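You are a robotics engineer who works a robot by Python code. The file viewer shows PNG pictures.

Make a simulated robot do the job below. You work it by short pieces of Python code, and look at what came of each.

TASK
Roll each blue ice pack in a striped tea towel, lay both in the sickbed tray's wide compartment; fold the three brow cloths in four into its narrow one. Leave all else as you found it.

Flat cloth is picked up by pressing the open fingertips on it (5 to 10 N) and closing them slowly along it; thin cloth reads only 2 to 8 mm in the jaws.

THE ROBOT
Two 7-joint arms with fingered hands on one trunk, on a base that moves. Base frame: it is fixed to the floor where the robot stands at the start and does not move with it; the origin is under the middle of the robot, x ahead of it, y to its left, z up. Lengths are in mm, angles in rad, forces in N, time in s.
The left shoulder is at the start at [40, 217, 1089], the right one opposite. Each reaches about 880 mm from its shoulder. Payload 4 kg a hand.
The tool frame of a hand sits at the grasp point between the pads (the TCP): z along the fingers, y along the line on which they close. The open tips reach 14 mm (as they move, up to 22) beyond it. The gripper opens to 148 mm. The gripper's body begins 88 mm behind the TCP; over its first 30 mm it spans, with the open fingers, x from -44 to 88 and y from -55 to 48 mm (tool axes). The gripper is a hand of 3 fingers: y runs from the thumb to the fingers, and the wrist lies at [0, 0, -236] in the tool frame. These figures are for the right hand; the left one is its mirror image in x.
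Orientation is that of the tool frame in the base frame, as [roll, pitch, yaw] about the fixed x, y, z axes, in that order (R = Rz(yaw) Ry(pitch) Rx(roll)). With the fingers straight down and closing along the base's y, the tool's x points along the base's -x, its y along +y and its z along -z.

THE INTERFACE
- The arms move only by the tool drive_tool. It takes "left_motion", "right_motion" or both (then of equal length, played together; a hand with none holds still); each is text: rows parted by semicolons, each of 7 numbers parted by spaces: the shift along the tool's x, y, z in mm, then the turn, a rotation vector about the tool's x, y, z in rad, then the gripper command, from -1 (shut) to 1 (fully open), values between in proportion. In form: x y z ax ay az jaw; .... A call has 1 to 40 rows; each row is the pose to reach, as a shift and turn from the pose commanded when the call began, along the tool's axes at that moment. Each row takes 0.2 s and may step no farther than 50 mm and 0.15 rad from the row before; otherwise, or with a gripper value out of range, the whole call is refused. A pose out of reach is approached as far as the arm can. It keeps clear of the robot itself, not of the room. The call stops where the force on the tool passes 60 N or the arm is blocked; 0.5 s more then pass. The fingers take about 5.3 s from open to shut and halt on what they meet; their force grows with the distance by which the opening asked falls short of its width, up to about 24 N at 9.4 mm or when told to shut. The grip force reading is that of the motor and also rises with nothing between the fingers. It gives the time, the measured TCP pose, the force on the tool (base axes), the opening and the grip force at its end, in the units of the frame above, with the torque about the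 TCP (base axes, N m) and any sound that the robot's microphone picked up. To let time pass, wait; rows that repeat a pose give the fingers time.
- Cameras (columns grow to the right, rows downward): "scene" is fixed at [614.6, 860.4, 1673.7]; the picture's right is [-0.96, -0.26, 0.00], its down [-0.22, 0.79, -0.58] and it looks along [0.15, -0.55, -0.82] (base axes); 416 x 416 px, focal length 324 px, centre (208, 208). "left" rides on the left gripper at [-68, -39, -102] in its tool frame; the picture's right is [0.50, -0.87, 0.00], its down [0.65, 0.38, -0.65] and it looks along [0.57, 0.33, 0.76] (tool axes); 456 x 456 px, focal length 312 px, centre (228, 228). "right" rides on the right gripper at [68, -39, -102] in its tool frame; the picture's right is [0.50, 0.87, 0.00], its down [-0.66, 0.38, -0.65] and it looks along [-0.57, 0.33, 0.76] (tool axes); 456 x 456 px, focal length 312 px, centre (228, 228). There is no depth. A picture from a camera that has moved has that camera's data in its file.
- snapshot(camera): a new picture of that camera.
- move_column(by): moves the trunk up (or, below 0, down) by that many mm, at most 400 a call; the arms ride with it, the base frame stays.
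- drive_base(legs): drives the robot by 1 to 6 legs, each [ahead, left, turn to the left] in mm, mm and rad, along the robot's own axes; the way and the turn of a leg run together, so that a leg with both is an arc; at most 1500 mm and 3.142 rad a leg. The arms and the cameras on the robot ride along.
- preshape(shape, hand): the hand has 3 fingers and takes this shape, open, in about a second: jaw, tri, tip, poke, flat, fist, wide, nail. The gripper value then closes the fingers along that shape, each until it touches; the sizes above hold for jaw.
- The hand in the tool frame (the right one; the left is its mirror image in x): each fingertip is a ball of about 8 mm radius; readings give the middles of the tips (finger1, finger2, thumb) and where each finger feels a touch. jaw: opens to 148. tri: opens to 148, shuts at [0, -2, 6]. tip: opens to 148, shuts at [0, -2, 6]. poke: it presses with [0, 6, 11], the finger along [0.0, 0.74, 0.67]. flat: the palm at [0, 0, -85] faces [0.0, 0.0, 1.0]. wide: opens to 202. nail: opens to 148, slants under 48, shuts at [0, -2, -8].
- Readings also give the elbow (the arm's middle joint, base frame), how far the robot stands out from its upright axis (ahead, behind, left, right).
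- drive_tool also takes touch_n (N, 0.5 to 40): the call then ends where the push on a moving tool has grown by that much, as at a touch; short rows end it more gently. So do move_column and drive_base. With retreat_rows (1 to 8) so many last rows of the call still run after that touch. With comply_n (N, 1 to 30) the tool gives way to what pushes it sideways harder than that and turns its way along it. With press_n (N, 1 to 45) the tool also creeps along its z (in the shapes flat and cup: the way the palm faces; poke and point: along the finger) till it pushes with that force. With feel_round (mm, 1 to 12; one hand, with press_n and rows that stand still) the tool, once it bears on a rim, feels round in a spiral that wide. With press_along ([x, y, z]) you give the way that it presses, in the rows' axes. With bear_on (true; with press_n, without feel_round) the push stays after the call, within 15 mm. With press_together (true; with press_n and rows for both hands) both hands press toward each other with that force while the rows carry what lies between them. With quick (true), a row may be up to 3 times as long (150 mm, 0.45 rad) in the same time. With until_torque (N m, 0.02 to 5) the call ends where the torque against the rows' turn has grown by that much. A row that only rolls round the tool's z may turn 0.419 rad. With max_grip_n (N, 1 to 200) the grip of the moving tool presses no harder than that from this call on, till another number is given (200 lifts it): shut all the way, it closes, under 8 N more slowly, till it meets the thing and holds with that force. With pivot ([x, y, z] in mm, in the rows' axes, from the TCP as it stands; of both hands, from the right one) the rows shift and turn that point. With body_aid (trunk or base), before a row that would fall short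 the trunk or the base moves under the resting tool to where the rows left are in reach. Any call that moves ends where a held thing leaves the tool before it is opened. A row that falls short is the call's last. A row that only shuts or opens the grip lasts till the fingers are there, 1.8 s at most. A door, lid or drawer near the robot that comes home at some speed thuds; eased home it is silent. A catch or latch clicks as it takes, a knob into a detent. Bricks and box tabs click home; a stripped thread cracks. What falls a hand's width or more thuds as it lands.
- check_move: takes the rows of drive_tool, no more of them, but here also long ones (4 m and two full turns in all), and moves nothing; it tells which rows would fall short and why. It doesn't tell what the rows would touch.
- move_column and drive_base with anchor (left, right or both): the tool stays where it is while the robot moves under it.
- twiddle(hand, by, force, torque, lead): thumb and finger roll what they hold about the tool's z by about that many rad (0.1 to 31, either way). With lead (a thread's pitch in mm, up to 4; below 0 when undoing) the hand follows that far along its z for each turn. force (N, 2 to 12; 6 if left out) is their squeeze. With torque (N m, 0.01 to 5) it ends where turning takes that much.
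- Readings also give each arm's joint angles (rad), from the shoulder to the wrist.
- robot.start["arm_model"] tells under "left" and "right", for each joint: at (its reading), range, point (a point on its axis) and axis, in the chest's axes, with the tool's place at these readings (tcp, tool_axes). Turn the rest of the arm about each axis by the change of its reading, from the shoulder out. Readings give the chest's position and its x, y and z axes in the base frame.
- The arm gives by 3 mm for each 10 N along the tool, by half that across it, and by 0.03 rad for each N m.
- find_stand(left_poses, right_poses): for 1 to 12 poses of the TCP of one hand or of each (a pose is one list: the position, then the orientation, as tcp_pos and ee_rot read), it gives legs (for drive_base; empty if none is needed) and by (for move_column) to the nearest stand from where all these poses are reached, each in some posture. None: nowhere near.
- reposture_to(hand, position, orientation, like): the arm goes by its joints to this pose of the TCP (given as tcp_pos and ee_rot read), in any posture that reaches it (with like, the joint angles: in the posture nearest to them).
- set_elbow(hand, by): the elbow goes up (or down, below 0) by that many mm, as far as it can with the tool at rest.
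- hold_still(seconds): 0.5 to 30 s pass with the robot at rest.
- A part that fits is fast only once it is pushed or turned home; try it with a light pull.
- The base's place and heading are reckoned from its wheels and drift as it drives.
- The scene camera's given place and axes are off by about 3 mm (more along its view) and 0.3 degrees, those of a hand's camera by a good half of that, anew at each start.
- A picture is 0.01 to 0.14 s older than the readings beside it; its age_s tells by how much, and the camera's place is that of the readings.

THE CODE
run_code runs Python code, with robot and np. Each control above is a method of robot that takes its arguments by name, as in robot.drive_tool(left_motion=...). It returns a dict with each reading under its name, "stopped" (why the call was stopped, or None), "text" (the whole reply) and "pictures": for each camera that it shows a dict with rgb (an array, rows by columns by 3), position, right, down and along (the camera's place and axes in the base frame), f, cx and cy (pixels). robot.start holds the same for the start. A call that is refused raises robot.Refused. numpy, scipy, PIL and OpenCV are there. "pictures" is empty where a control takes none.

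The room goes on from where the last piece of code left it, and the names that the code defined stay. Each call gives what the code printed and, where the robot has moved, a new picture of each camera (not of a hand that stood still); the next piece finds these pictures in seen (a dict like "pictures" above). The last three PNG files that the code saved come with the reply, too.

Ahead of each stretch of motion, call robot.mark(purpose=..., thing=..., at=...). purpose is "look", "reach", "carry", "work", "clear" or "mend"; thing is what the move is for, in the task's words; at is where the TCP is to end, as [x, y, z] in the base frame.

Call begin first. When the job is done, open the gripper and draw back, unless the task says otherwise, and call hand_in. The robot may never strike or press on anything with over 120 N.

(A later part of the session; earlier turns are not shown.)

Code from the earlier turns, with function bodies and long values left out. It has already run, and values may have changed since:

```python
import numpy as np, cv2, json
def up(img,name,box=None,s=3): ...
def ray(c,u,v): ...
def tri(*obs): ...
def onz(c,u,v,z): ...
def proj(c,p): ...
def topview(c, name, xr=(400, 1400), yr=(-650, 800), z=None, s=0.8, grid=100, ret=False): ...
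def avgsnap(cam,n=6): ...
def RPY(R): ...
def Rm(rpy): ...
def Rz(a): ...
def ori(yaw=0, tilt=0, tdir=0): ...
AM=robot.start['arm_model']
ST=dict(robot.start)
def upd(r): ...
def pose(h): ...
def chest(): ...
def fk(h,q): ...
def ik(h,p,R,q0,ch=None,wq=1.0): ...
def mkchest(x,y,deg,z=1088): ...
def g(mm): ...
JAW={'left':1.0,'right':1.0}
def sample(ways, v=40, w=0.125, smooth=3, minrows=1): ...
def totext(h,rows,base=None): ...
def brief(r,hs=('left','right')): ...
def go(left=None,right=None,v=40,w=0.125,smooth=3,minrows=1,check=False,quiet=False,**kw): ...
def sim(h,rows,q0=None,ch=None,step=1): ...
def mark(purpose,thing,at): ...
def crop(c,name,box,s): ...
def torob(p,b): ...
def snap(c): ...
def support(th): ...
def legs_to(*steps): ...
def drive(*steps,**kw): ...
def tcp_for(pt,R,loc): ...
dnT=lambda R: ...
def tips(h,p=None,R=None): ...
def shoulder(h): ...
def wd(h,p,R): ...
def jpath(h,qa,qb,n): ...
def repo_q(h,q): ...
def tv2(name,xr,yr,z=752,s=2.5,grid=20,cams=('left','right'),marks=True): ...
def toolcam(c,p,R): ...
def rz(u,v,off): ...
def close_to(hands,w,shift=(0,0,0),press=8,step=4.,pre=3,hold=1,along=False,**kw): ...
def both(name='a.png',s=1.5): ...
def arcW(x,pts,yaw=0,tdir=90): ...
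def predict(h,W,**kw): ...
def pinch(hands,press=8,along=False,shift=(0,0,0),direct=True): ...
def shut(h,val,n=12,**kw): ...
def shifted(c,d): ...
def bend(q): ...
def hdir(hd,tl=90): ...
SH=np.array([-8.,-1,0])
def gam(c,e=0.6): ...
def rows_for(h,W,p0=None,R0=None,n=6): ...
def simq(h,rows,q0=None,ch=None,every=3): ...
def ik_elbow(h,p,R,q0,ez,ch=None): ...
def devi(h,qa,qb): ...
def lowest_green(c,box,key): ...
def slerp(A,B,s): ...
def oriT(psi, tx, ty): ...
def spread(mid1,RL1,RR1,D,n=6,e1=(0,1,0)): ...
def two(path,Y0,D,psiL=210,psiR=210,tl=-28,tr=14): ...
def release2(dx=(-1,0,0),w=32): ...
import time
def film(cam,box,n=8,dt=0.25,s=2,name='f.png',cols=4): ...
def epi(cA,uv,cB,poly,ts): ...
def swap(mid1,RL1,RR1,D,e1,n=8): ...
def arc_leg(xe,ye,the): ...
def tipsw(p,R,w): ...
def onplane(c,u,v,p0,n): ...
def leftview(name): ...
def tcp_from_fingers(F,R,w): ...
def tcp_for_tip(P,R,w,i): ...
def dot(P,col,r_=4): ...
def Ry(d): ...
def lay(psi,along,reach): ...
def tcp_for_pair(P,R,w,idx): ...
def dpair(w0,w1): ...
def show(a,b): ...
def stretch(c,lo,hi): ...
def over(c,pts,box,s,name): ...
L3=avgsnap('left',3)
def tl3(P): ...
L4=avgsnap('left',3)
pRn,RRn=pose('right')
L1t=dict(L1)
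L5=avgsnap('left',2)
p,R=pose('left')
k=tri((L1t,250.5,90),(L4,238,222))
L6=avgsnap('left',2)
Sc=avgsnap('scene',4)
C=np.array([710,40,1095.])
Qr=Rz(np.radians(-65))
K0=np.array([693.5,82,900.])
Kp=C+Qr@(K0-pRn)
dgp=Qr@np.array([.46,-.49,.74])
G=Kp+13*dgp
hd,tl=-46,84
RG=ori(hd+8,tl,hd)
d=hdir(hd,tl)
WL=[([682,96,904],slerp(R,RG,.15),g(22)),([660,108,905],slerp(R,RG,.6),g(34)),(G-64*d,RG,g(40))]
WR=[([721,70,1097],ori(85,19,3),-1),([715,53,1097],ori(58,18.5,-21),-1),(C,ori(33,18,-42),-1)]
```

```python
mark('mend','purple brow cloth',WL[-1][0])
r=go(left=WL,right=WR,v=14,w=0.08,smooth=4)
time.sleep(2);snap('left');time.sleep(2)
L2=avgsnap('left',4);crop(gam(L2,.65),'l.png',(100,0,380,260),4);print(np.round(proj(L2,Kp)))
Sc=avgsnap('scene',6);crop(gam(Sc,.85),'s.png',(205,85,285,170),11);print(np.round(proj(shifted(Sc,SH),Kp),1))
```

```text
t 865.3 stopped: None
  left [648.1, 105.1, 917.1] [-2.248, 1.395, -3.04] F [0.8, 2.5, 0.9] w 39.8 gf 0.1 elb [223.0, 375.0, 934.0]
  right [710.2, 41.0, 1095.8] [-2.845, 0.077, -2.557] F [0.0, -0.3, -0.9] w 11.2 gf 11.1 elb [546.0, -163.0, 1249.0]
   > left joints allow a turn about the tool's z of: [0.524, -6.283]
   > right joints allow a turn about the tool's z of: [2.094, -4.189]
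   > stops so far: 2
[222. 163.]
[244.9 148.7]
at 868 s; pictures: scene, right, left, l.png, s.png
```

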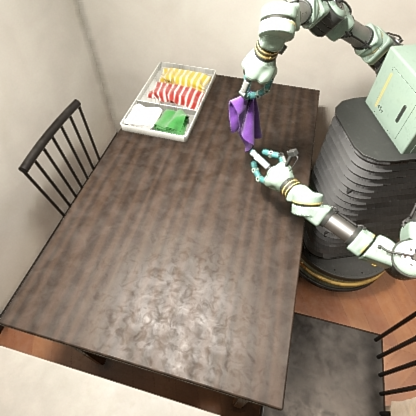

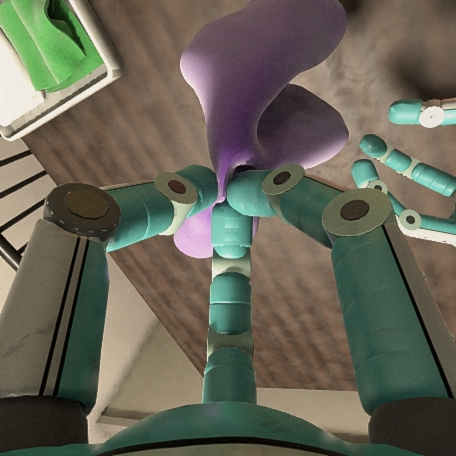

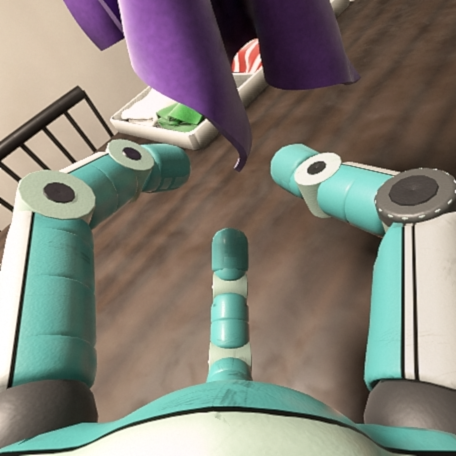

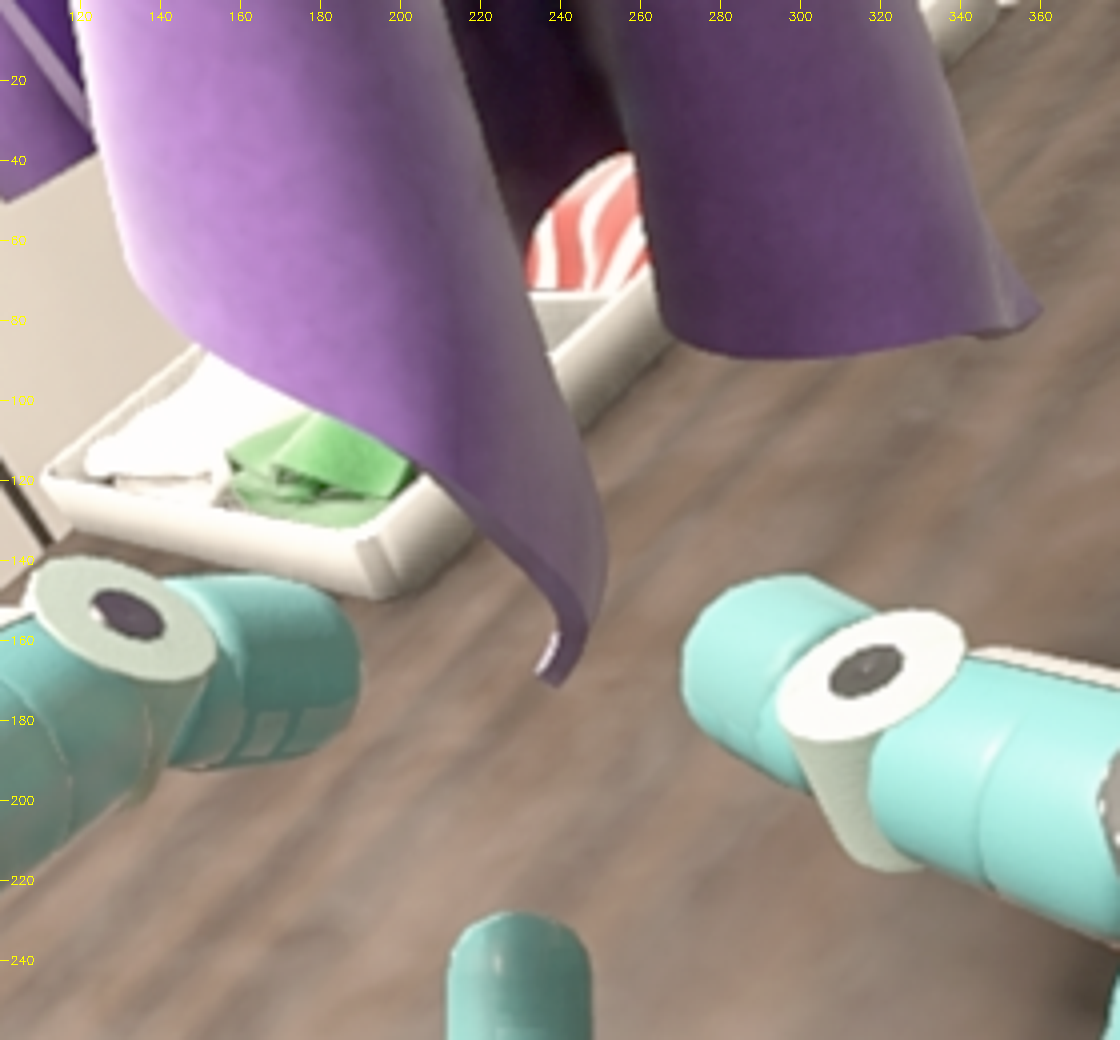

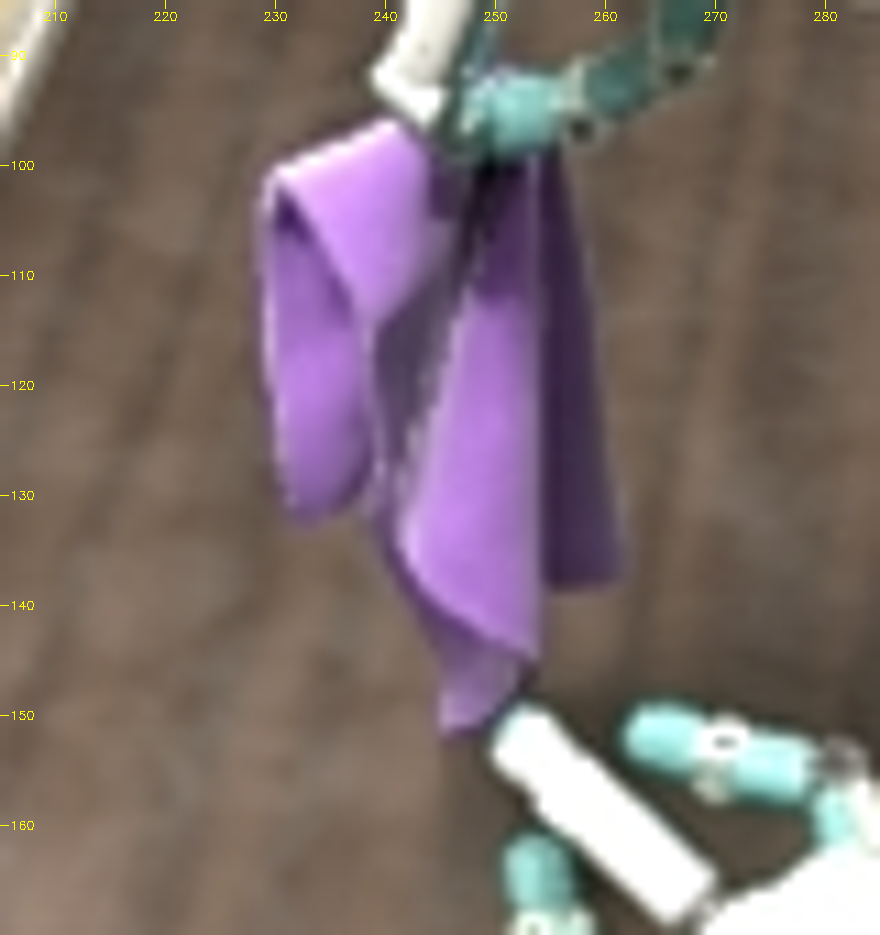

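```python
Ss=shifted(Sc,SH);p,R=pose('left')
k=tri((L2,237,171),(Ss,245.3,152));print(k,tl3(k[0]))
pRm,_=pose('right')
L3t=dict(L3);L3t['position']=pRm+Qr@(np.array(L3['position'])-pRn)
for kk in ('right','down','along'): L3t[kk]=Qr@np.array(L3[kk])
k3=tri((L2,237,171),(L3t,215,171));print(k3,tl3(k3[0]))
print(np.degrees(np.arccos(ray(L2,237,171)[1]@ray(Ss,245.3,152)[1])))
for uv in ((241,155),(233,143),(220,129),(200,113),(170,96),(135,72)):
    q=epi(L2,uv,Ss,[(245.3,152),(250,149),(253.5,144.5),(248,142),(243,138),(241,134)],np.arange(100,350,.5));print(uv,q,tl3(q[0]))
    q=epi(L2,uv,L3t,[(217,171),(265,157),(308,144)],np.arange(100,350,.5));print('     ',q,tl3(q[0]))
print(np.round(proj(L2,p+R@[0,0,5])),[np.round(proj(L2,t)) for t in tips('left')],ST['left_fingertips'])
```

```text
(array([693.3,  64.3, 886.9]), [3.4, 3.4]) [22.6  7.1 63.7]
(array([692.8,  62.7, 889.8]), [0.3, 0.3]) [19.9  5.3 64.2]
38.624551934430855
(241, 155) (array([675.7,  67.7, 909.9]), np.float64(0.0)) [ 3.  -5.9 46.6]
      (array([677.7,  66.1, 908.2]), np.float64(0.2)) [ 4.3 -5.4 49.3]
(233, 143) (array([672.5,  71.5, 921.1]), np.float64(0.0)) [-7.6 -7.  40.4]
      (array([673.2,  71. , 920.6]), np.float64(0.1)) [-7.2 -6.8 41.3]
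(220, 129) (array([669.2,  77.4, 933.9]), np.float64(0.0)) [-19.7  -6.9  32.5]
      (array([669.9,  76.9, 933.4]), np.float64(0.1)) [-19.3  -6.7  33.4]
(200, 113) (array([689.3,  70.2, 935.7]), np.float64(0.0)) [-24.9   1.8  51.4]
      (array([672.7,  80.9, 944.2]), np.float64(8.3)) [-30.5  -3.4  31.3]
(170, 96) (array([698.8,  75.2, 947.7]), np.float64(0.0)) [-38.4  10.3  53.1]
      (array([680.7,  85.4, 954.7]), np.float64(24.9)) [-42.3   3.9  32.5]
(135, 72) (array([707.6,  80.4, 962.9]), np.float64(0.0)) [-55.   18.1  53.8]
      (array([688.4,  89.9, 967.9]), np.float64(52.1)) [-56.8  10.6  33.2]
[228. 202.] [array([168., 174.]), array([228., 248.]), array([290., 171.])] [[-23.6, 14.3, 6.1], [24.3, 13.9, 6.4], [-0.2, -28.4, 6.1]]
at 868 s; pictures: none, as the robot has not moved
```

```python
upv=R@np.array([-.866,-.5,0]);rt=R@np.array([.5,-.866,0]);zt=R[:,2]
G=p-5*upv+13*rt+63*zt;RG=ori(-46+38,84,-46);print(G)
W=[(p-4*upv+10*rt+20*zt,slerp(R,RG,.8),g(40)),(G,RG,g(38))]
predict('left',W)
mark('reach','purple brow cloth',G)
r=go(left=W,v=[12,14],smooth=2)
L4=avgsnap('left',2);crop(gam(L4,.65),'l.png',(120,80,360,280),4.5)
Sc=avgsnap('scene',4);crop(gam(Sc,.8),'s.png',(220,120,280,175),16)
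```

```text
[683.73411134  53.864195   900.72642803]
left elbow end [276. 356. 938.] min z [225. 373. 931.] min y [276. 356. 938.] max y 373.0 err 0.0 q [1.11, 0.75, -1.33, 1.79, -0.85, 0.26, -2.11]
t 870.2 stopped: None
  left [683.9, 53.8, 900.7] [-1.738, 0.904, -2.508] F [0.3, 2.5, 1.4] w 38.3 gf 0.1 elb [274.0, 357.0, 939.0]
   > left joints allow a turn about the tool's z of: [1.222, -6.283]
   > stops so far: 2
at 870 s; pictures: scene, left, l.png, s.png
```

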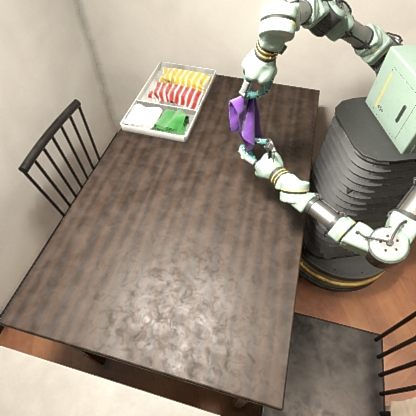

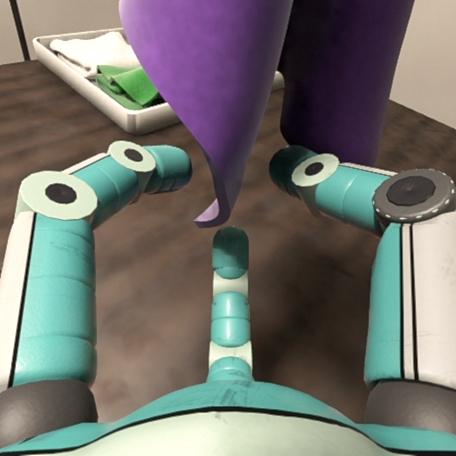

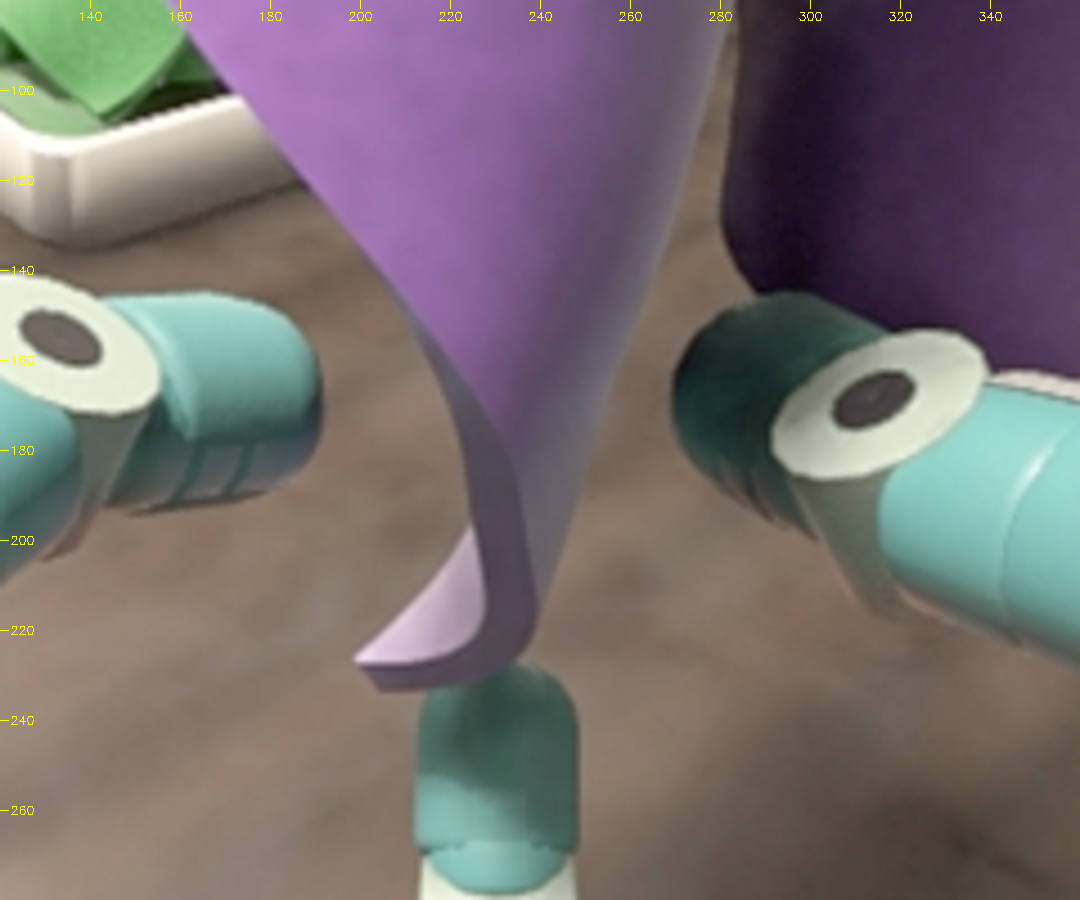

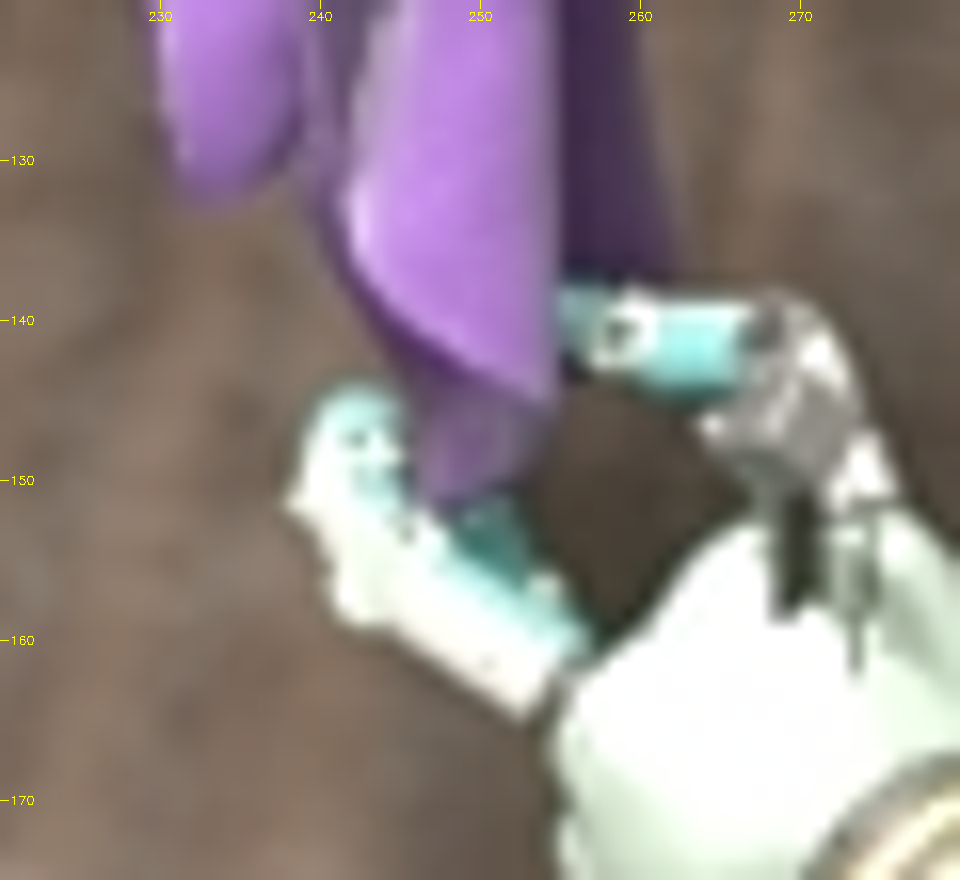

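```python
p,R=pose('left');k=tri((L2,237,171),(L4,202,230));print(k,tl3(k[0]));k3=tri((L3t,215,171),(L4,202,230));print(k3,tl3(k3[0]))
if tl3(k3[0])[2]<5 and tl3(k[0])[2]<5:
    mark('reach','purple brow cloth',p)
    r=close_to(['left'],0,shift=R@np.array([-1,0,1.]),press=0,step=7,pre=0,hold=3,max_grip_n=14);print(ST['left_fingertips'])
    L6=avgsnap('left',2);crop(gam(L6,.6),'l.png',(130,100,370,300),4.5)
    Sc=avgsnap('scene',4);crop(gam(Sc,.8),'s.png',(220,120,280,175),16)
```

```text
(array([684. ,  68.2, 897.5]), [0.3, 0.3]) [-2.8 10.5 -9.9]
(array([691. ,  60.3, 886.8]), [0.2, 0.2]) [ 5.  16.1  1.7]
t 874.3 stopped: None
  left [684.9, 53.6, 901.3] [-1.738, 0.906, -2.508] F [0.4, 2.3, 1.2] w 9.0 gf 13.9 elb [275.0, 356.0, 938.9]
   > left joints allow a turn about the tool's z of: [1.222, -6.283]
   > stops so far: 2
[[-7.8, 3.6, 3.1], [7.4, 4.4, 3.9], [-0.1, -9.5, 3.8]]
at 874 s; pictures: scene, left, l.png, s.png
```

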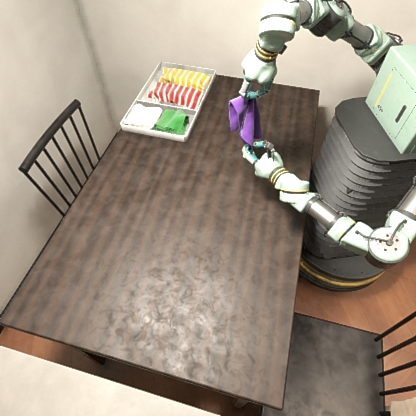

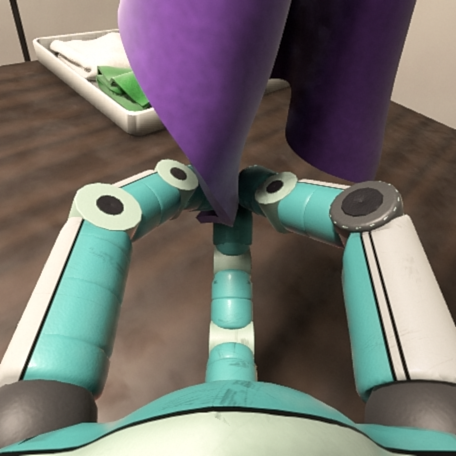

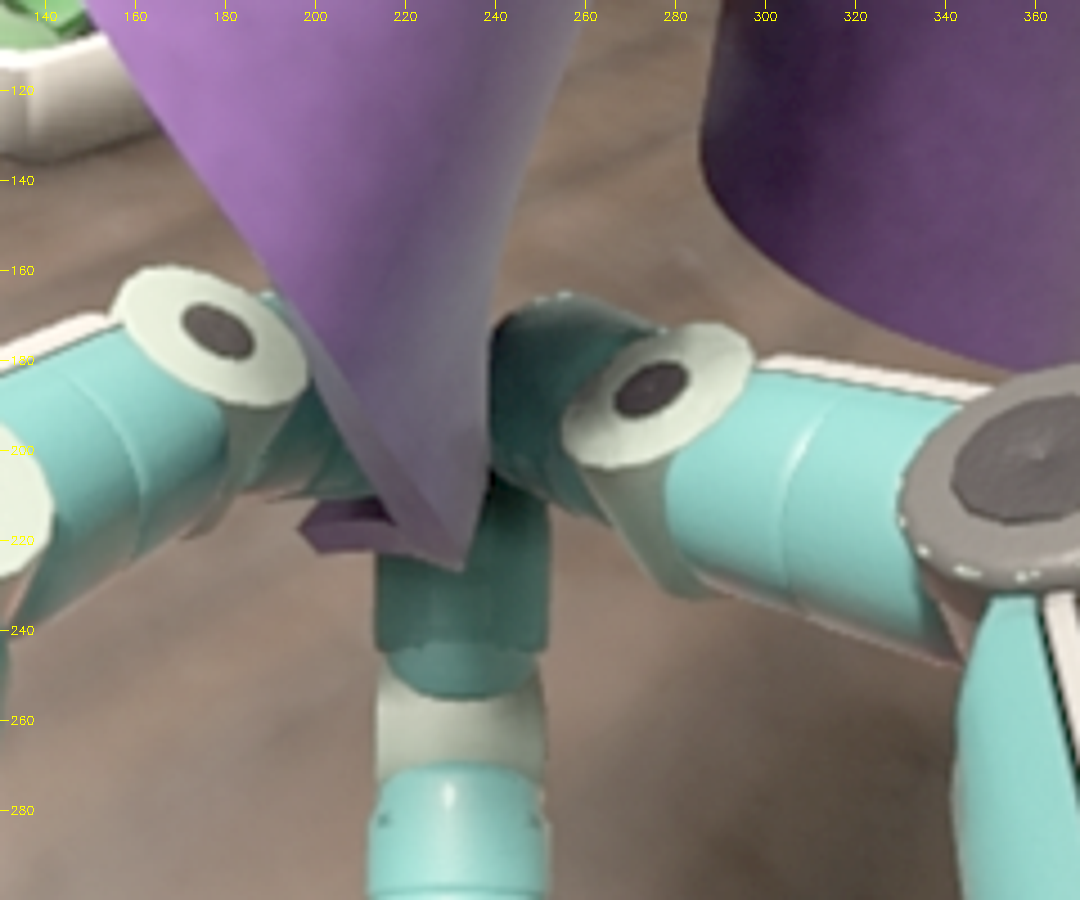

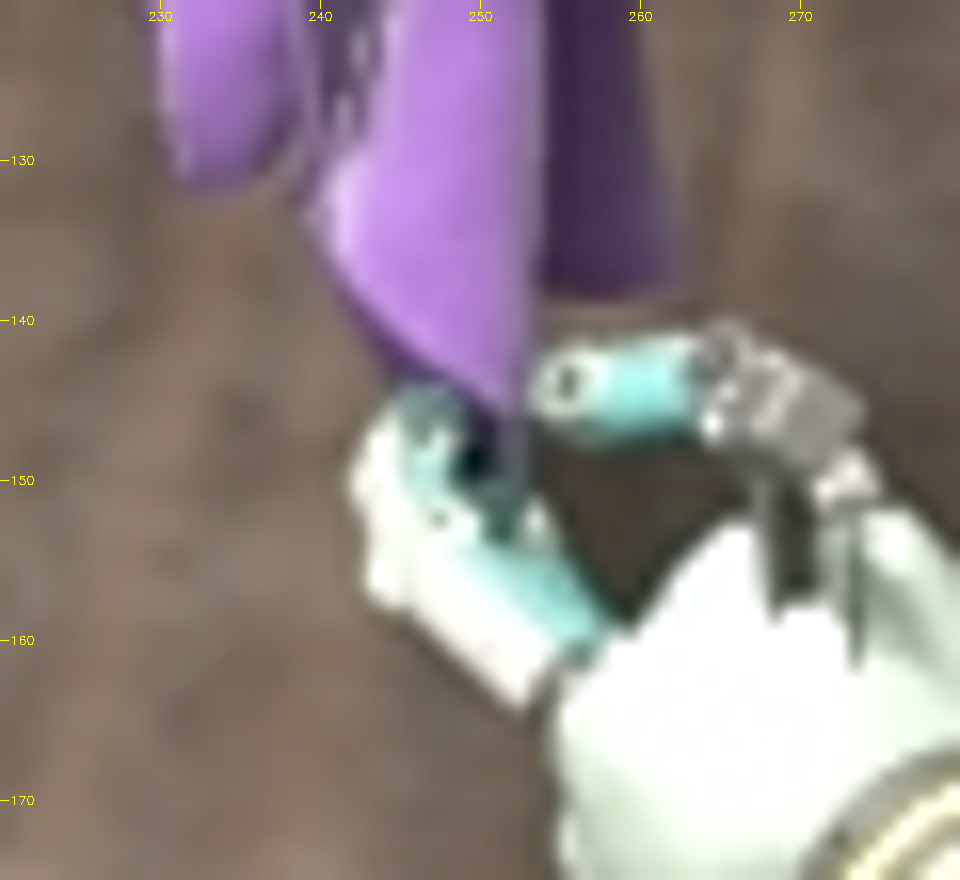

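```python
pL,RL=pose('left');pR,RR=pose('right');print(np.linalg.norm(pL-pR))
e1=np.array([-0.1,0.42,0.9]);e1/=np.linalg.norm(e1)
RLh=ori(-45,14,-30);hd=78
WL,WR=swap([698,85,1042],RLh,RR,182,e1)
t0=18*np.array([np.cos(np.radians(-42)),np.sin(np.radians(-42))]);t1=68*np.array([np.cos(np.radians(hd)),np.sin(np.radians(hd))])
WR=[(w[0],oriT(33+(170-33)*s,*(t0+(t1-t0)*s)),-1) for w,s in zip(WR,np.linspace(0,1,9)[1:])]
for a,b in zip(WL,WR): print(a[0].round(),b[0].round())
Wb=[(WR[-1][0]-100*hdir(hd,88),ori(hd+125,73,hd),g(44))]
predict('left',WL);predict('right',WR+Wb)
simq('left',WL,every=1);simq('right',WR+Wb,every=1)
go(left=WL,right=WR,v=36,w=0.14,check=True);
```

```text
196.53648516242475
[686.  89. 923.] [ 710.   16. 1099.]
[686. 118. 953.] [ 709.   -5. 1092.]
[687. 141. 986.] [ 708.  -18. 1077.]
[ 687.  155. 1022.] [ 708.  -22. 1055.]
[ 688.  159. 1055.] [ 708.  -18. 1030.]
[ 688.  155. 1085.] [ 707.   -4. 1003.]
[ 689.  143. 1108.] [707.  18. 979.]
[ 689.  123. 1124.] [707.  47. 960.]
left elbow end [ 374.  202. 1281.] min z [277. 358. 946.] min y [ 374.  202. 1281.] max y 374.0 err 0.0 q [2.25, 0.2, -1.99, 0.96, -1.42, 1.85, -2.66]
right elbow end [ 604. -549. 1022.] min z [ 642. -459. 1000.] min y [ 604. -549. 1022.] max y -165.0 err 0.0 q [1.36, 1.05, -1.41, 2.2, -2.28, 0.45, -0.21]
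[686.0, 89.0, 923.0] err 0.0 [1.36, 0.79, -1.47, 1.73, -1.01, 0.49, -2.02] elbow [283.0, 372.0, 1005.0]
[686.0, 118.0, 953.0] err 0.0 [1.58, 0.78, -1.57, 1.63, -1.11, 0.76, -2.05] elbow [292.0, 372.0, 1065.0]
[687.0, 141.0, 986.0] err 0.0 [1.78, 0.71, -1.66, 1.51, -1.2, 1.04, -2.14] elbow [307.0, 358.0, 1120.0]
[687.0, 155.0, 1022.0] err 0.0 [1.95, 0.61, -1.76, 1.37, -1.27, 1.3, -2.27] elbow [326.0, 331.0, 1173.0]
[688.0, 159.0, 1055.0] err 0.0 [2.09, 0.47, -1.86, 1.21, -1.35, 1.54, -2.43] elbow [346.0, 291.0, 1221.0]
[688.0, 155.0, 1085.0] err 0.0 [2.19, 0.31, -1.97, 1.06, -1.42, 1.74, -2.61] elbow [366.0, 240.0, 1259.0]
[689.0, 143.0, 1108.0] err 0.0 [2.23, 0.24, -1.99, 0.99, -1.43, 1.82, -2.66] elbow [371.0, 218.0, 1272.0]
[689.0, 123.0, 1124.0] err 0.0 [2.25, 0.2, -1.98, 0.96, -1.42, 1.85, -2.66] elbow [374.0, 202.0, 1280.0]
[710.0, 16.0, 1099.0] err 0.0 [2.12, 0.1, -1.65, 1.08, -2.14, 2.26, 1.24] elbow [589.0, -235.0, 1249.0]
[709.0, -5.0, 1092.0] err 0.0 [2.06, 0.29, -1.51, 1.35, -2.11, 2.11, 1.16] elbow [618.0, -298.0, 1229.0]
[708.0, -18.0, 1077.0] err 0.0 [1.96, 0.44, -1.4, 1.57, -2.08, 1.94, 1.04] elbow [638.0, -349.0, 1196.0]
[708.0, -22.0, 1055.0] err 0.0 [1.85, 0.57, -1.32, 1.74, -2.07, 1.75, 0.89] elbow [649.0, -389.0, 1156.0]
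[708.0, -18.0, 1030.0] err 0.0 [1.71, 0.66, -1.27, 1.88, -2.08, 1.52, 0.72] elbow [653.0, -420.0, 1113.0]
[707.0, -4.0, 1003.0] err 0.0 [1.57, 0.72, -1.24, 1.97, -2.12, 1.27, 0.55] elbow [653.0, -440.0, 1071.0]
[707.0, 18.0, 979.0] err 0.0 [1.44, 0.74, -1.24, 2.0, -2.19, 1.01, 0.37] elbow [650.0, -447.0, 1032.0]
[707.0, 47.0, 960.0] err 0.0 [1.32, 0.72, -1.27, 1.98, -2.3, 0.74, 0.22] elbow [647.0, -441.0, 997.0]
[686.0, -51.0, 963.0] err 0.0 [1.38, 1.05, -1.43, 2.2, -2.29, 0.44, -0.19] elbow [605.0, -549.0, 1025.0]
21 rows: every row is in reach
left fingertips at the last pose, as now bent (base frame): [[698.0, 120.0, 1122.0], [687.0, 131.0, 1118.0], [683.0, 116.0, 1119.0]]
right fingertips at the last pose, as now bent (base frame): [[716.0, 47.0, 954.0], [704.0, 47.0, 955.0], [709.0, 55.0, 969.0]]
at 874 s; pictures: scene
```

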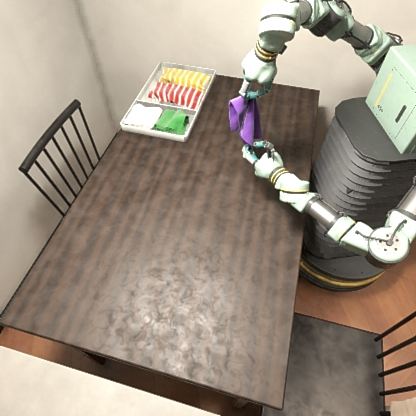

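```python
WL=[(w[0]+[0,14*s,0],w[1],-1) for w,s in zip(WL,np.linspace(0,1,9)[1:])];WR=[(w[0]+[0,14*s,0],w[1],-1) for w,s in zip(WR,np.linspace(0,1,9)[1:])]
mark('work','purple brow cloth',WL[-1][0])
r=go(left=WL,right=WR,v=32,w=0.125)
print(ST['left_fingertips'],ST['right_fingertips'])
if not r['stopped']:
    Wb=[(WR[-1][0]-95*hdir(hd,88),ori(hd+125,73,hd),g(44))]
    mark('clear','purple brow cloth',Wb[0][0])
    txt='; '.join('0 0 0 0 0 0 %.3f'%g(w) for w in (28,44,44))
    r=upd(robot.drive_tool(right_motion=txt));JAW['right']=g(44)
    r=go(right=Wb,v=30,smooth=2)
time.sleep(2)
R1=avgsnap('right',2);crop(gam(R1,.7),'r.png',(60,0,400,260),3.2)
L1=avgsnap('left',2)
Sc=avgsnap('scene',4);crop(gam(Sc,.85),'s.png',(200,80,290,190),9)
```

```text
t 879.4 stopped: None
  left [690.5, 136.8, 1123.4] [3.082, 0.232, 2.354] F [0.5, 0.5, -3.1] w 9.0 gf 14.2 elb [370.0, 207.0, 1281.0]
  right [707.9, 58.3, 960.4] [-1.951, -0.037, -0.202] F [0.3, -1.2, 5.3] w 10.8 gf 12.1 elb [647.0, -430.0, 990.0]
   > left joints allow a turn about the tool's z of: [0.175, -5.76]
   > right joints allow a turn about the tool's z of: [3.84, -4.189]
   > stops so far: 2
[[-7.1, 5.0, 4.1], [9.4, 3.4, 5.8], [-0.1, -9.5, 3.8]] [[3.9, 4.9, 2.1], [-8.3, 2.9, 4.3], [-0.1, -12.7, 4.9]]
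t 883.6 stopped: None
  right [687.2, -32.1, 963.7] [-1.927, -0.585, -0.007] F [-0.3, -1.2, 2.6] w 42.5 gf 0.1 elb [612.0, -531.0, 1009.0]
   > right joints allow a turn about the tool's z of: [4.538, -3.491]
   > stops so far: 2
at 886 s; pictures: scene, right, left, r.png, s.png
```

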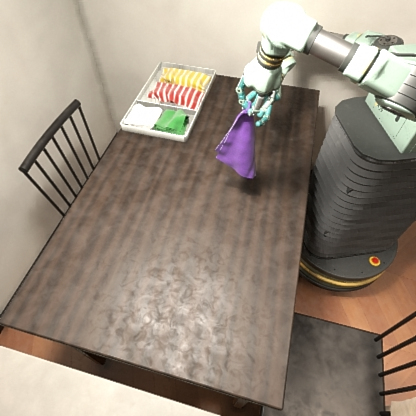

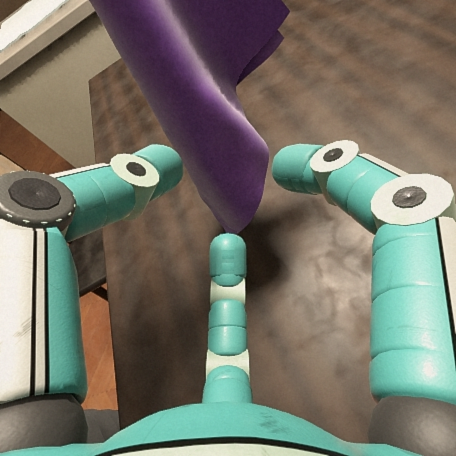

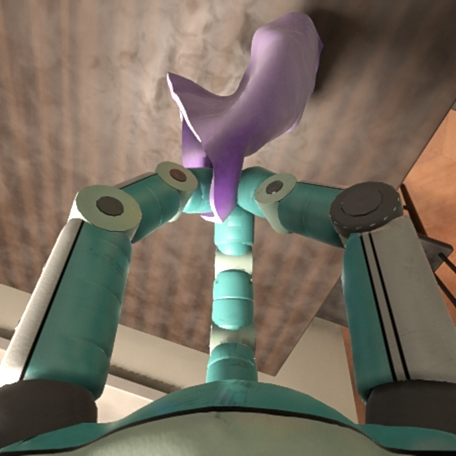

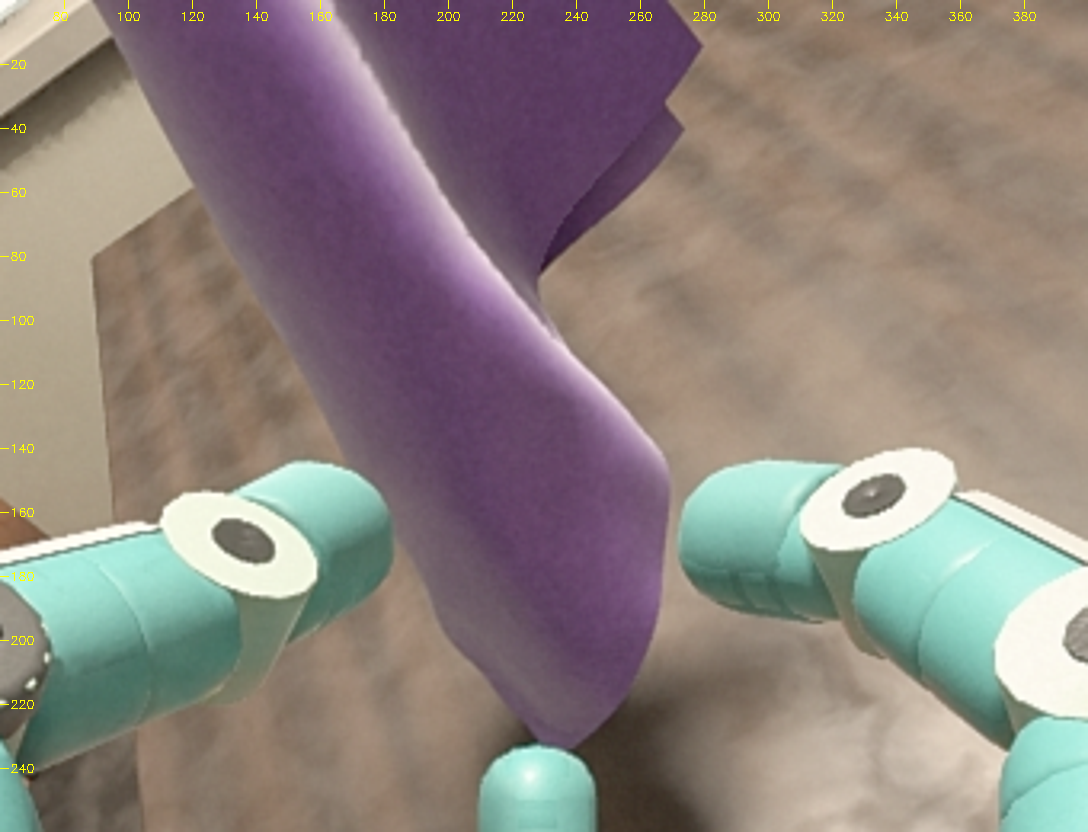

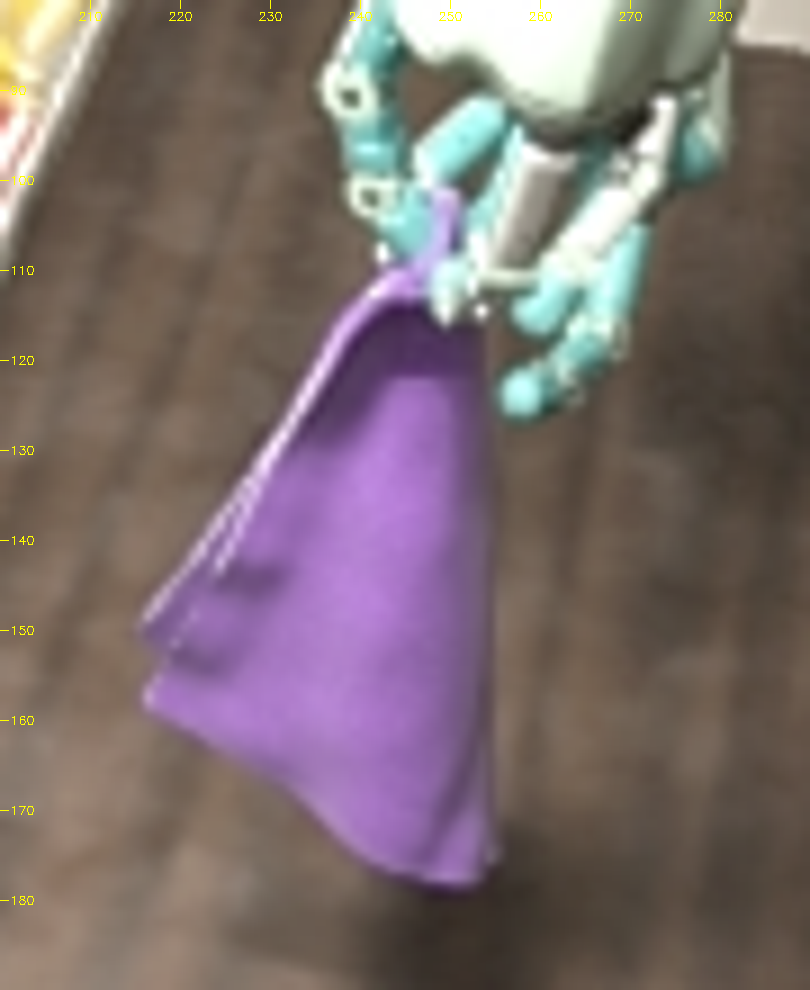

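```python
time.sleep(2)
R1=avgsnap('right',3);L1=avgsnap('left',3);Sc=avgsnap('scene',8);Ss=shifted(Sc,SH);pL,RL=pose('left')
crop(gam(L1,.8),'l.png',(140,0,340,230),4.5)
crop(gam(R1,.6),'r.png',(200,0,320,110),8)
crop(gam(Sc,.8),'s.png',(205,100,265,185),12)
for a,b,c in (((279,14),(215.5,150),(168,73)),((273,40),(216,158),(184,165))):
    k=tri((R1,*a),(Ss,*b));print(k,np.linalg.norm(k[0]-pL).round(),np.round(proj(L1,k[0])))
```

```text
(array([779.4, 133.9, 934.3]), [1.5, 1.5]) 210.0 [172.  83.]
(array([773.4, 146.7, 912.2]), [2.1, 2.1]) 228.0 [182.  96.]
at 888 s; pictures: l.png, r.png, s.png
```

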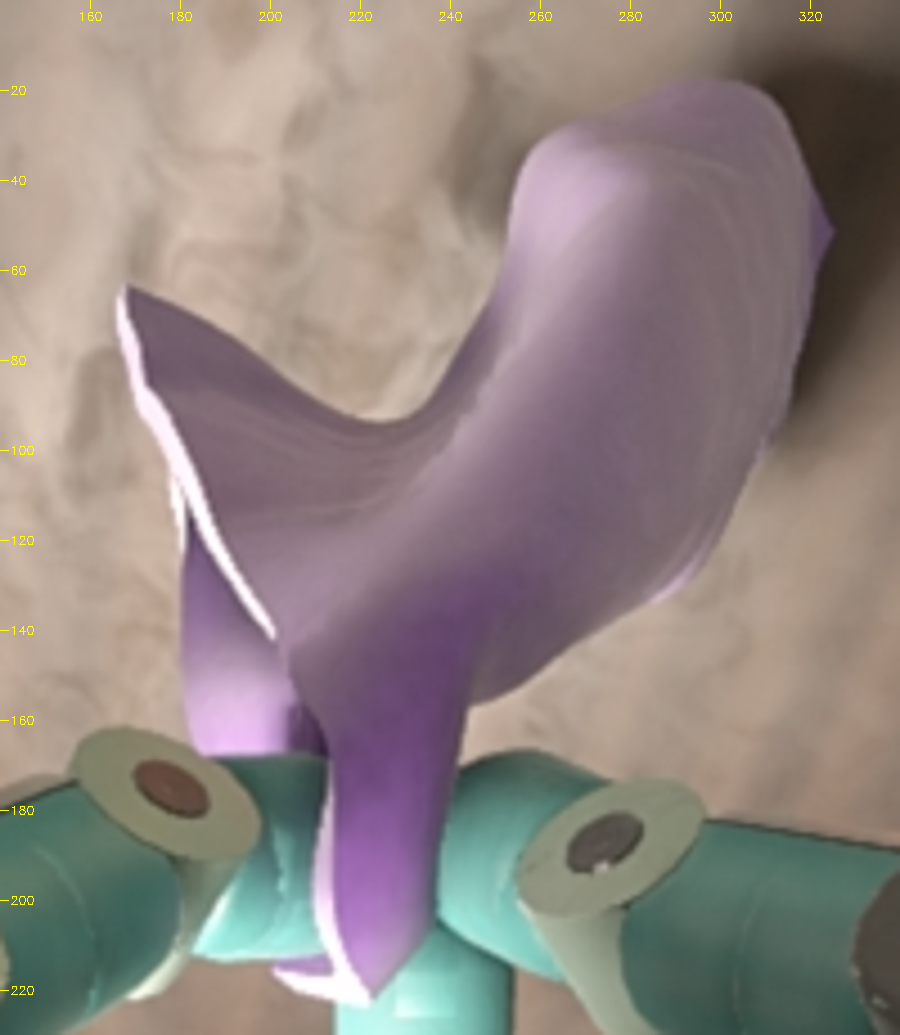

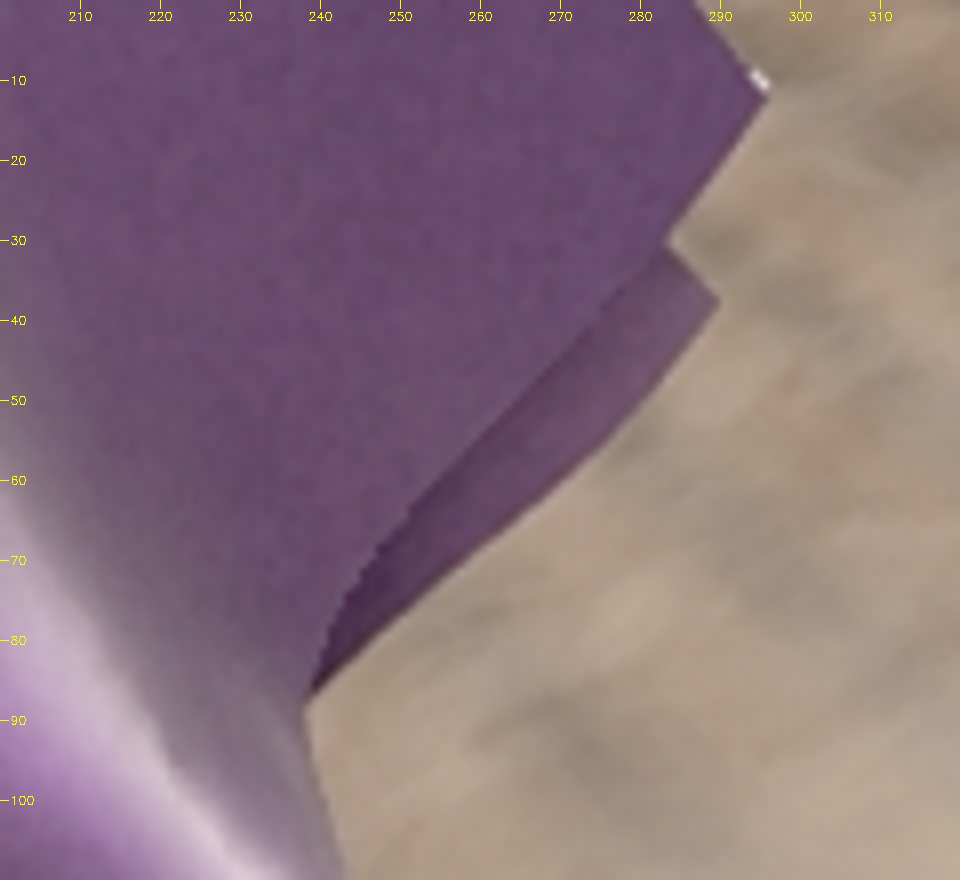

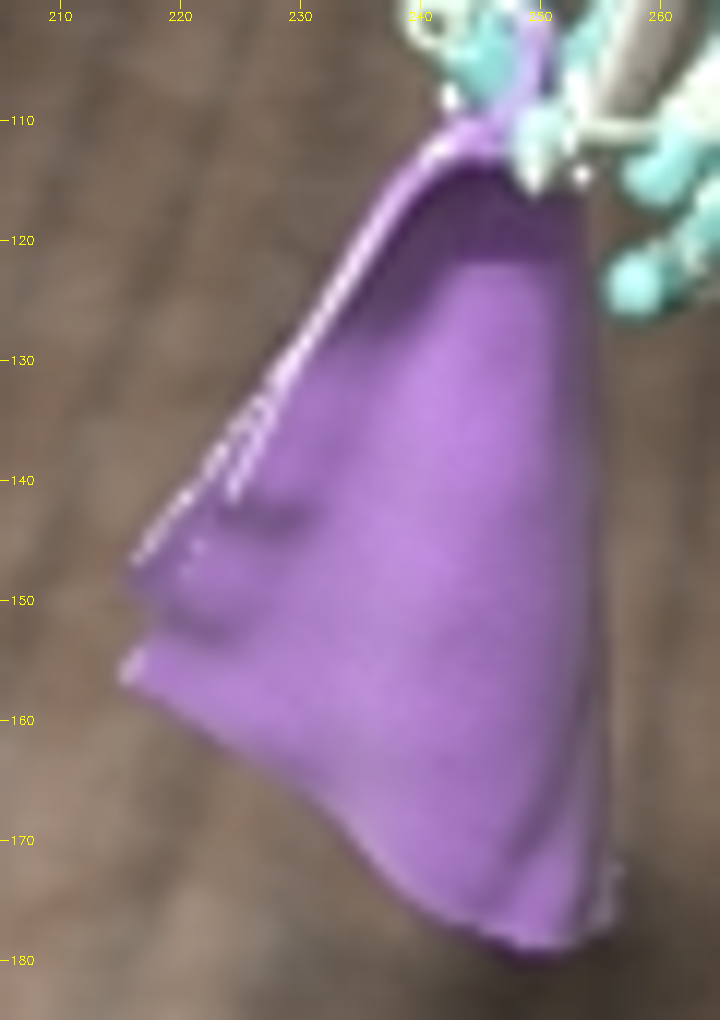

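```python
print(np.round(AM['left']['range'],2).tolist());print(ST['left_joint angles'])
for P,psi,t,td in (([600,90,1128],-65,14,-50),([570,60,1128],-75,14,-60),([550,60,1128],-80,14,-65),([560,100,1128],-75,14,-60),([570,60,1128],-75,22,-65)):
    print(P,psi,t,end=' ');predict('left',[(P,ori(psi,t,td),-1)])
    C1=np.array(P)+Rz(np.radians(psi+45))@np.array([89,-6,-190.])
    for hd in (psi+225-15,):
        tl=62;RG=ori(hd+120,tl,hd);d=hdir(hd,tl)
        print('   C1',C1.round(),hd,end=' ');predict('right',[(C1-70*d,RG,g(38)),(C1+8*d,RG,g(38))])
print('two-hand with left yaw')
for psi in (-20,-40,-55):
    q=np.array(ST['left_joint angles'])
    W=[([570,60,1128],ori(-70,14,-60)),([485,240,1030],oriT(psi,6,-20))]+[(a[0],a[1]) for a in two([(492,1000,8),(605,905,14),(706,836,20),(608,832,18),(535,777,17)],131,219,psiL=psi,tl=-16)[0]]
    rows=rows_for('left',W);E=[];Qs=[]
    for P,Rr in rows:
        q,e,pts=ik('left',P,Rr,q);E.append(e);Qs.append(q)
    print(psi,'max err',round(max(E),1),'q7 min',np.min(Qs,0)[6].round(2),'end',q.round(2),pts[3].round())
```

```text
[[-1.15, 2.97], [-0.4, 2.57], [-2.57, 2.57], [0.03, 2.51], [-2.86, 2.86], [-2.86, 2.86], [-3.0, 3.0]]
[2.255, 0.215, -1.997, 0.942, -1.419, 1.868, -2.693]
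[600, 90, 1128] -65 14 left elbow end [ 317.  251. 1297.] min z [ 369.  209. 1282.] min y [ 369.  209. 1282.] max y 251.0 err 0.0 q [2.34, 0.4, -1.88, 1.4, -1.37, 1.8, -2.74]
   C1 [682.  54. 938.] 145 right elbow end [ 649. -258. 1022.] min z [ 640. -470.  999.] min y [ 617. -529. 1015.] max y -242.0 err 5.9 q [1.44, 0.21, -1.21, 0.73, -1.53, 2.09, -2.74]
[570, 60, 1128] -75 14 left elbow end [ 309.  254. 1300.] min z [ 370.  208. 1281.] min y [ 370.  208. 1281.] max y 254.0 err 0.0 q [2.35, 0.42, -1.83, 1.51, -1.33, 1.79, -2.79]
   C1 [644.  10. 938.] 135 right elbow end [ 660. -378. 1010.] min z [ 626. -508. 1003.] min y [ 616. -531. 1015.] max y -378.0 err 0.0 q [1.39, 0.54, -1.29, 1.38, -1.21, 1.52, -2.2]
[550, 60, 1128] -80 14 left elbow end [ 298.  263. 1300.] min z [ 369.  208. 1282.] min y [ 369.  208. 1282.] max y 263.0 err 0.0 q [2.36, 0.46, -1.81, 1.57, -1.32, 1.8, -2.85]
   C1 [619.   4. 938.] 130 right elbow end [ 655. -410. 1003.] min z [ 655. -410. 1003.] min y [ 617. -531. 1025.] max y -410.0 err 0.0 q [1.36, 0.63, -1.28, 1.6, -1.2, 1.32, -1.97]
[560, 100, 1128] -75 14 left elbow end [ 289.  274. 1295.] min z [ 370.  209. 1281.] min y [ 370.  209. 1281.] max y 274.0 err 0.0 q [2.37, 0.5, -1.87, 1.52, -1.35, 1.82, -2.89]
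   C1 [634.  50. 938.] 135 right elbow end [ 660. -344. 1011.] min z [ 639. -476. 1004.] min y [ 617. -529. 1015.] max y -344.0 err 0.0 q [1.4, 0.45, -1.31, 1.33, -1.21, 1.48, -2.16]
[570, 60, 1128] -75 22 left elbow end [ 301.  281. 1279.] min z [ 301.  281. 1279.] min y [ 370.  209. 1281.] max y 281.0 err 0.0 q [2.29, 0.51, -1.76, 1.55, -1.28, 1.7, -2.76]
   C1 [644.  10. 938.] 135 right elbow end [ 660. -378. 1010.] min z [ 626. -508. 1003.] min y [ 616. -531. 1015.] max y -378.0 err 0.0 q [1.39, 0.54, -1.29, 1.38, -1.21, 1.52, -2.2]
two-hand with left yaw
-20 max err 0.0 q7 min -2.71 end [ 1.77  0.97 -2.09  1.87 -1.66  0.95 -1.79] [ 222.  395. 1094.]
-40 max err 0.0 q7 min -2.71 end [ 1.75  0.98 -2.05  1.87 -1.68  0.97 -2.14] [ 221.  396. 1089.]
-55 max err 0.0 q7 min -2.79 end [ 1.73  0.98 -2.03  1.87 -1.69  0.98 -2.4 ] [ 220.  396. 1087.]
at 888 s; pictures: none, as the robot has not moved
```

```python
PL=np.array([570,62,1128.]);Qr=Rz(np.radians(-28));C1=PL+Qr@np.array([89,-6,-190.]);print(C1)
hd,tl=143,62;RG=ori(hd+120,tl,hd);d=hdir(hd,tl)
WL=[(PL,ori(-73,14,-58),-1)];WR=[(C1-95*d,RG,g(38))]
predict('left',WL);predict('right',WR+[(C1+8*d,RG,g(38))])
mark('reach','purple brow cloth',C1)
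r=go(left=WL,right=WR,v=16,w=0.1,smooth=5)
time.sleep(2);snap('left');time.sleep(2)
R2=avgsnap('right',2);crop(gam(R2,.65),'r.png',(100,0,380,260),4);print(np.round(proj(R2,C1)))
L2=avgsnap('left',2);crop(gam(L2,.8),'l.png',(100,0,340,230),4)
Sc=avgsnap('scene',4);crop(gam(Sc,.85),'s.png',(230,80,320,190),9)
```

```text
[645.76550639  14.91934535 938.        ]
left elbow end [ 307.  255. 1301.] min z [ 369.  209. 1282.] min y [ 369.  209. 1282.] max y 255.0 err 0.0 q [2.36, 0.43, -1.83, 1.52, -1.34, 1.78, -2.76]
right elbow end [ 661. -343. 1018.] min z [ 626. -506. 1002.] min y [ 616. -531. 1016.] max y -343.0 err 0.0 q [1.43, 0.45, -1.33, 1.2, -1.24, 1.74, -2.43]
t 892.6 stopped: None
  left [568.4, 64.0, 1127.0] [3.077, 0.236, 1.862] F [0.4, 0.7, 0.0] w 9.0 gf 14.0 elb [300.0, 256.0, 1304.0]
  right [713.1, -35.4, 982.4] [-2.121, -0.459, 1.189] F [2.4, 0.2, 2.5] w 37.4 gf 0.0 elb [662.0, -343.0, 1077.0]
   > left joints allow a turn about the tool's z of: [0.175, -6.109]
   > right joints allow a turn about the tool's z of: [6.109, -0.175]
   > stops so far: 2
[228. 117.]
at 893 s; pictures: scene, right, left, r.png, l.png, s.png
```

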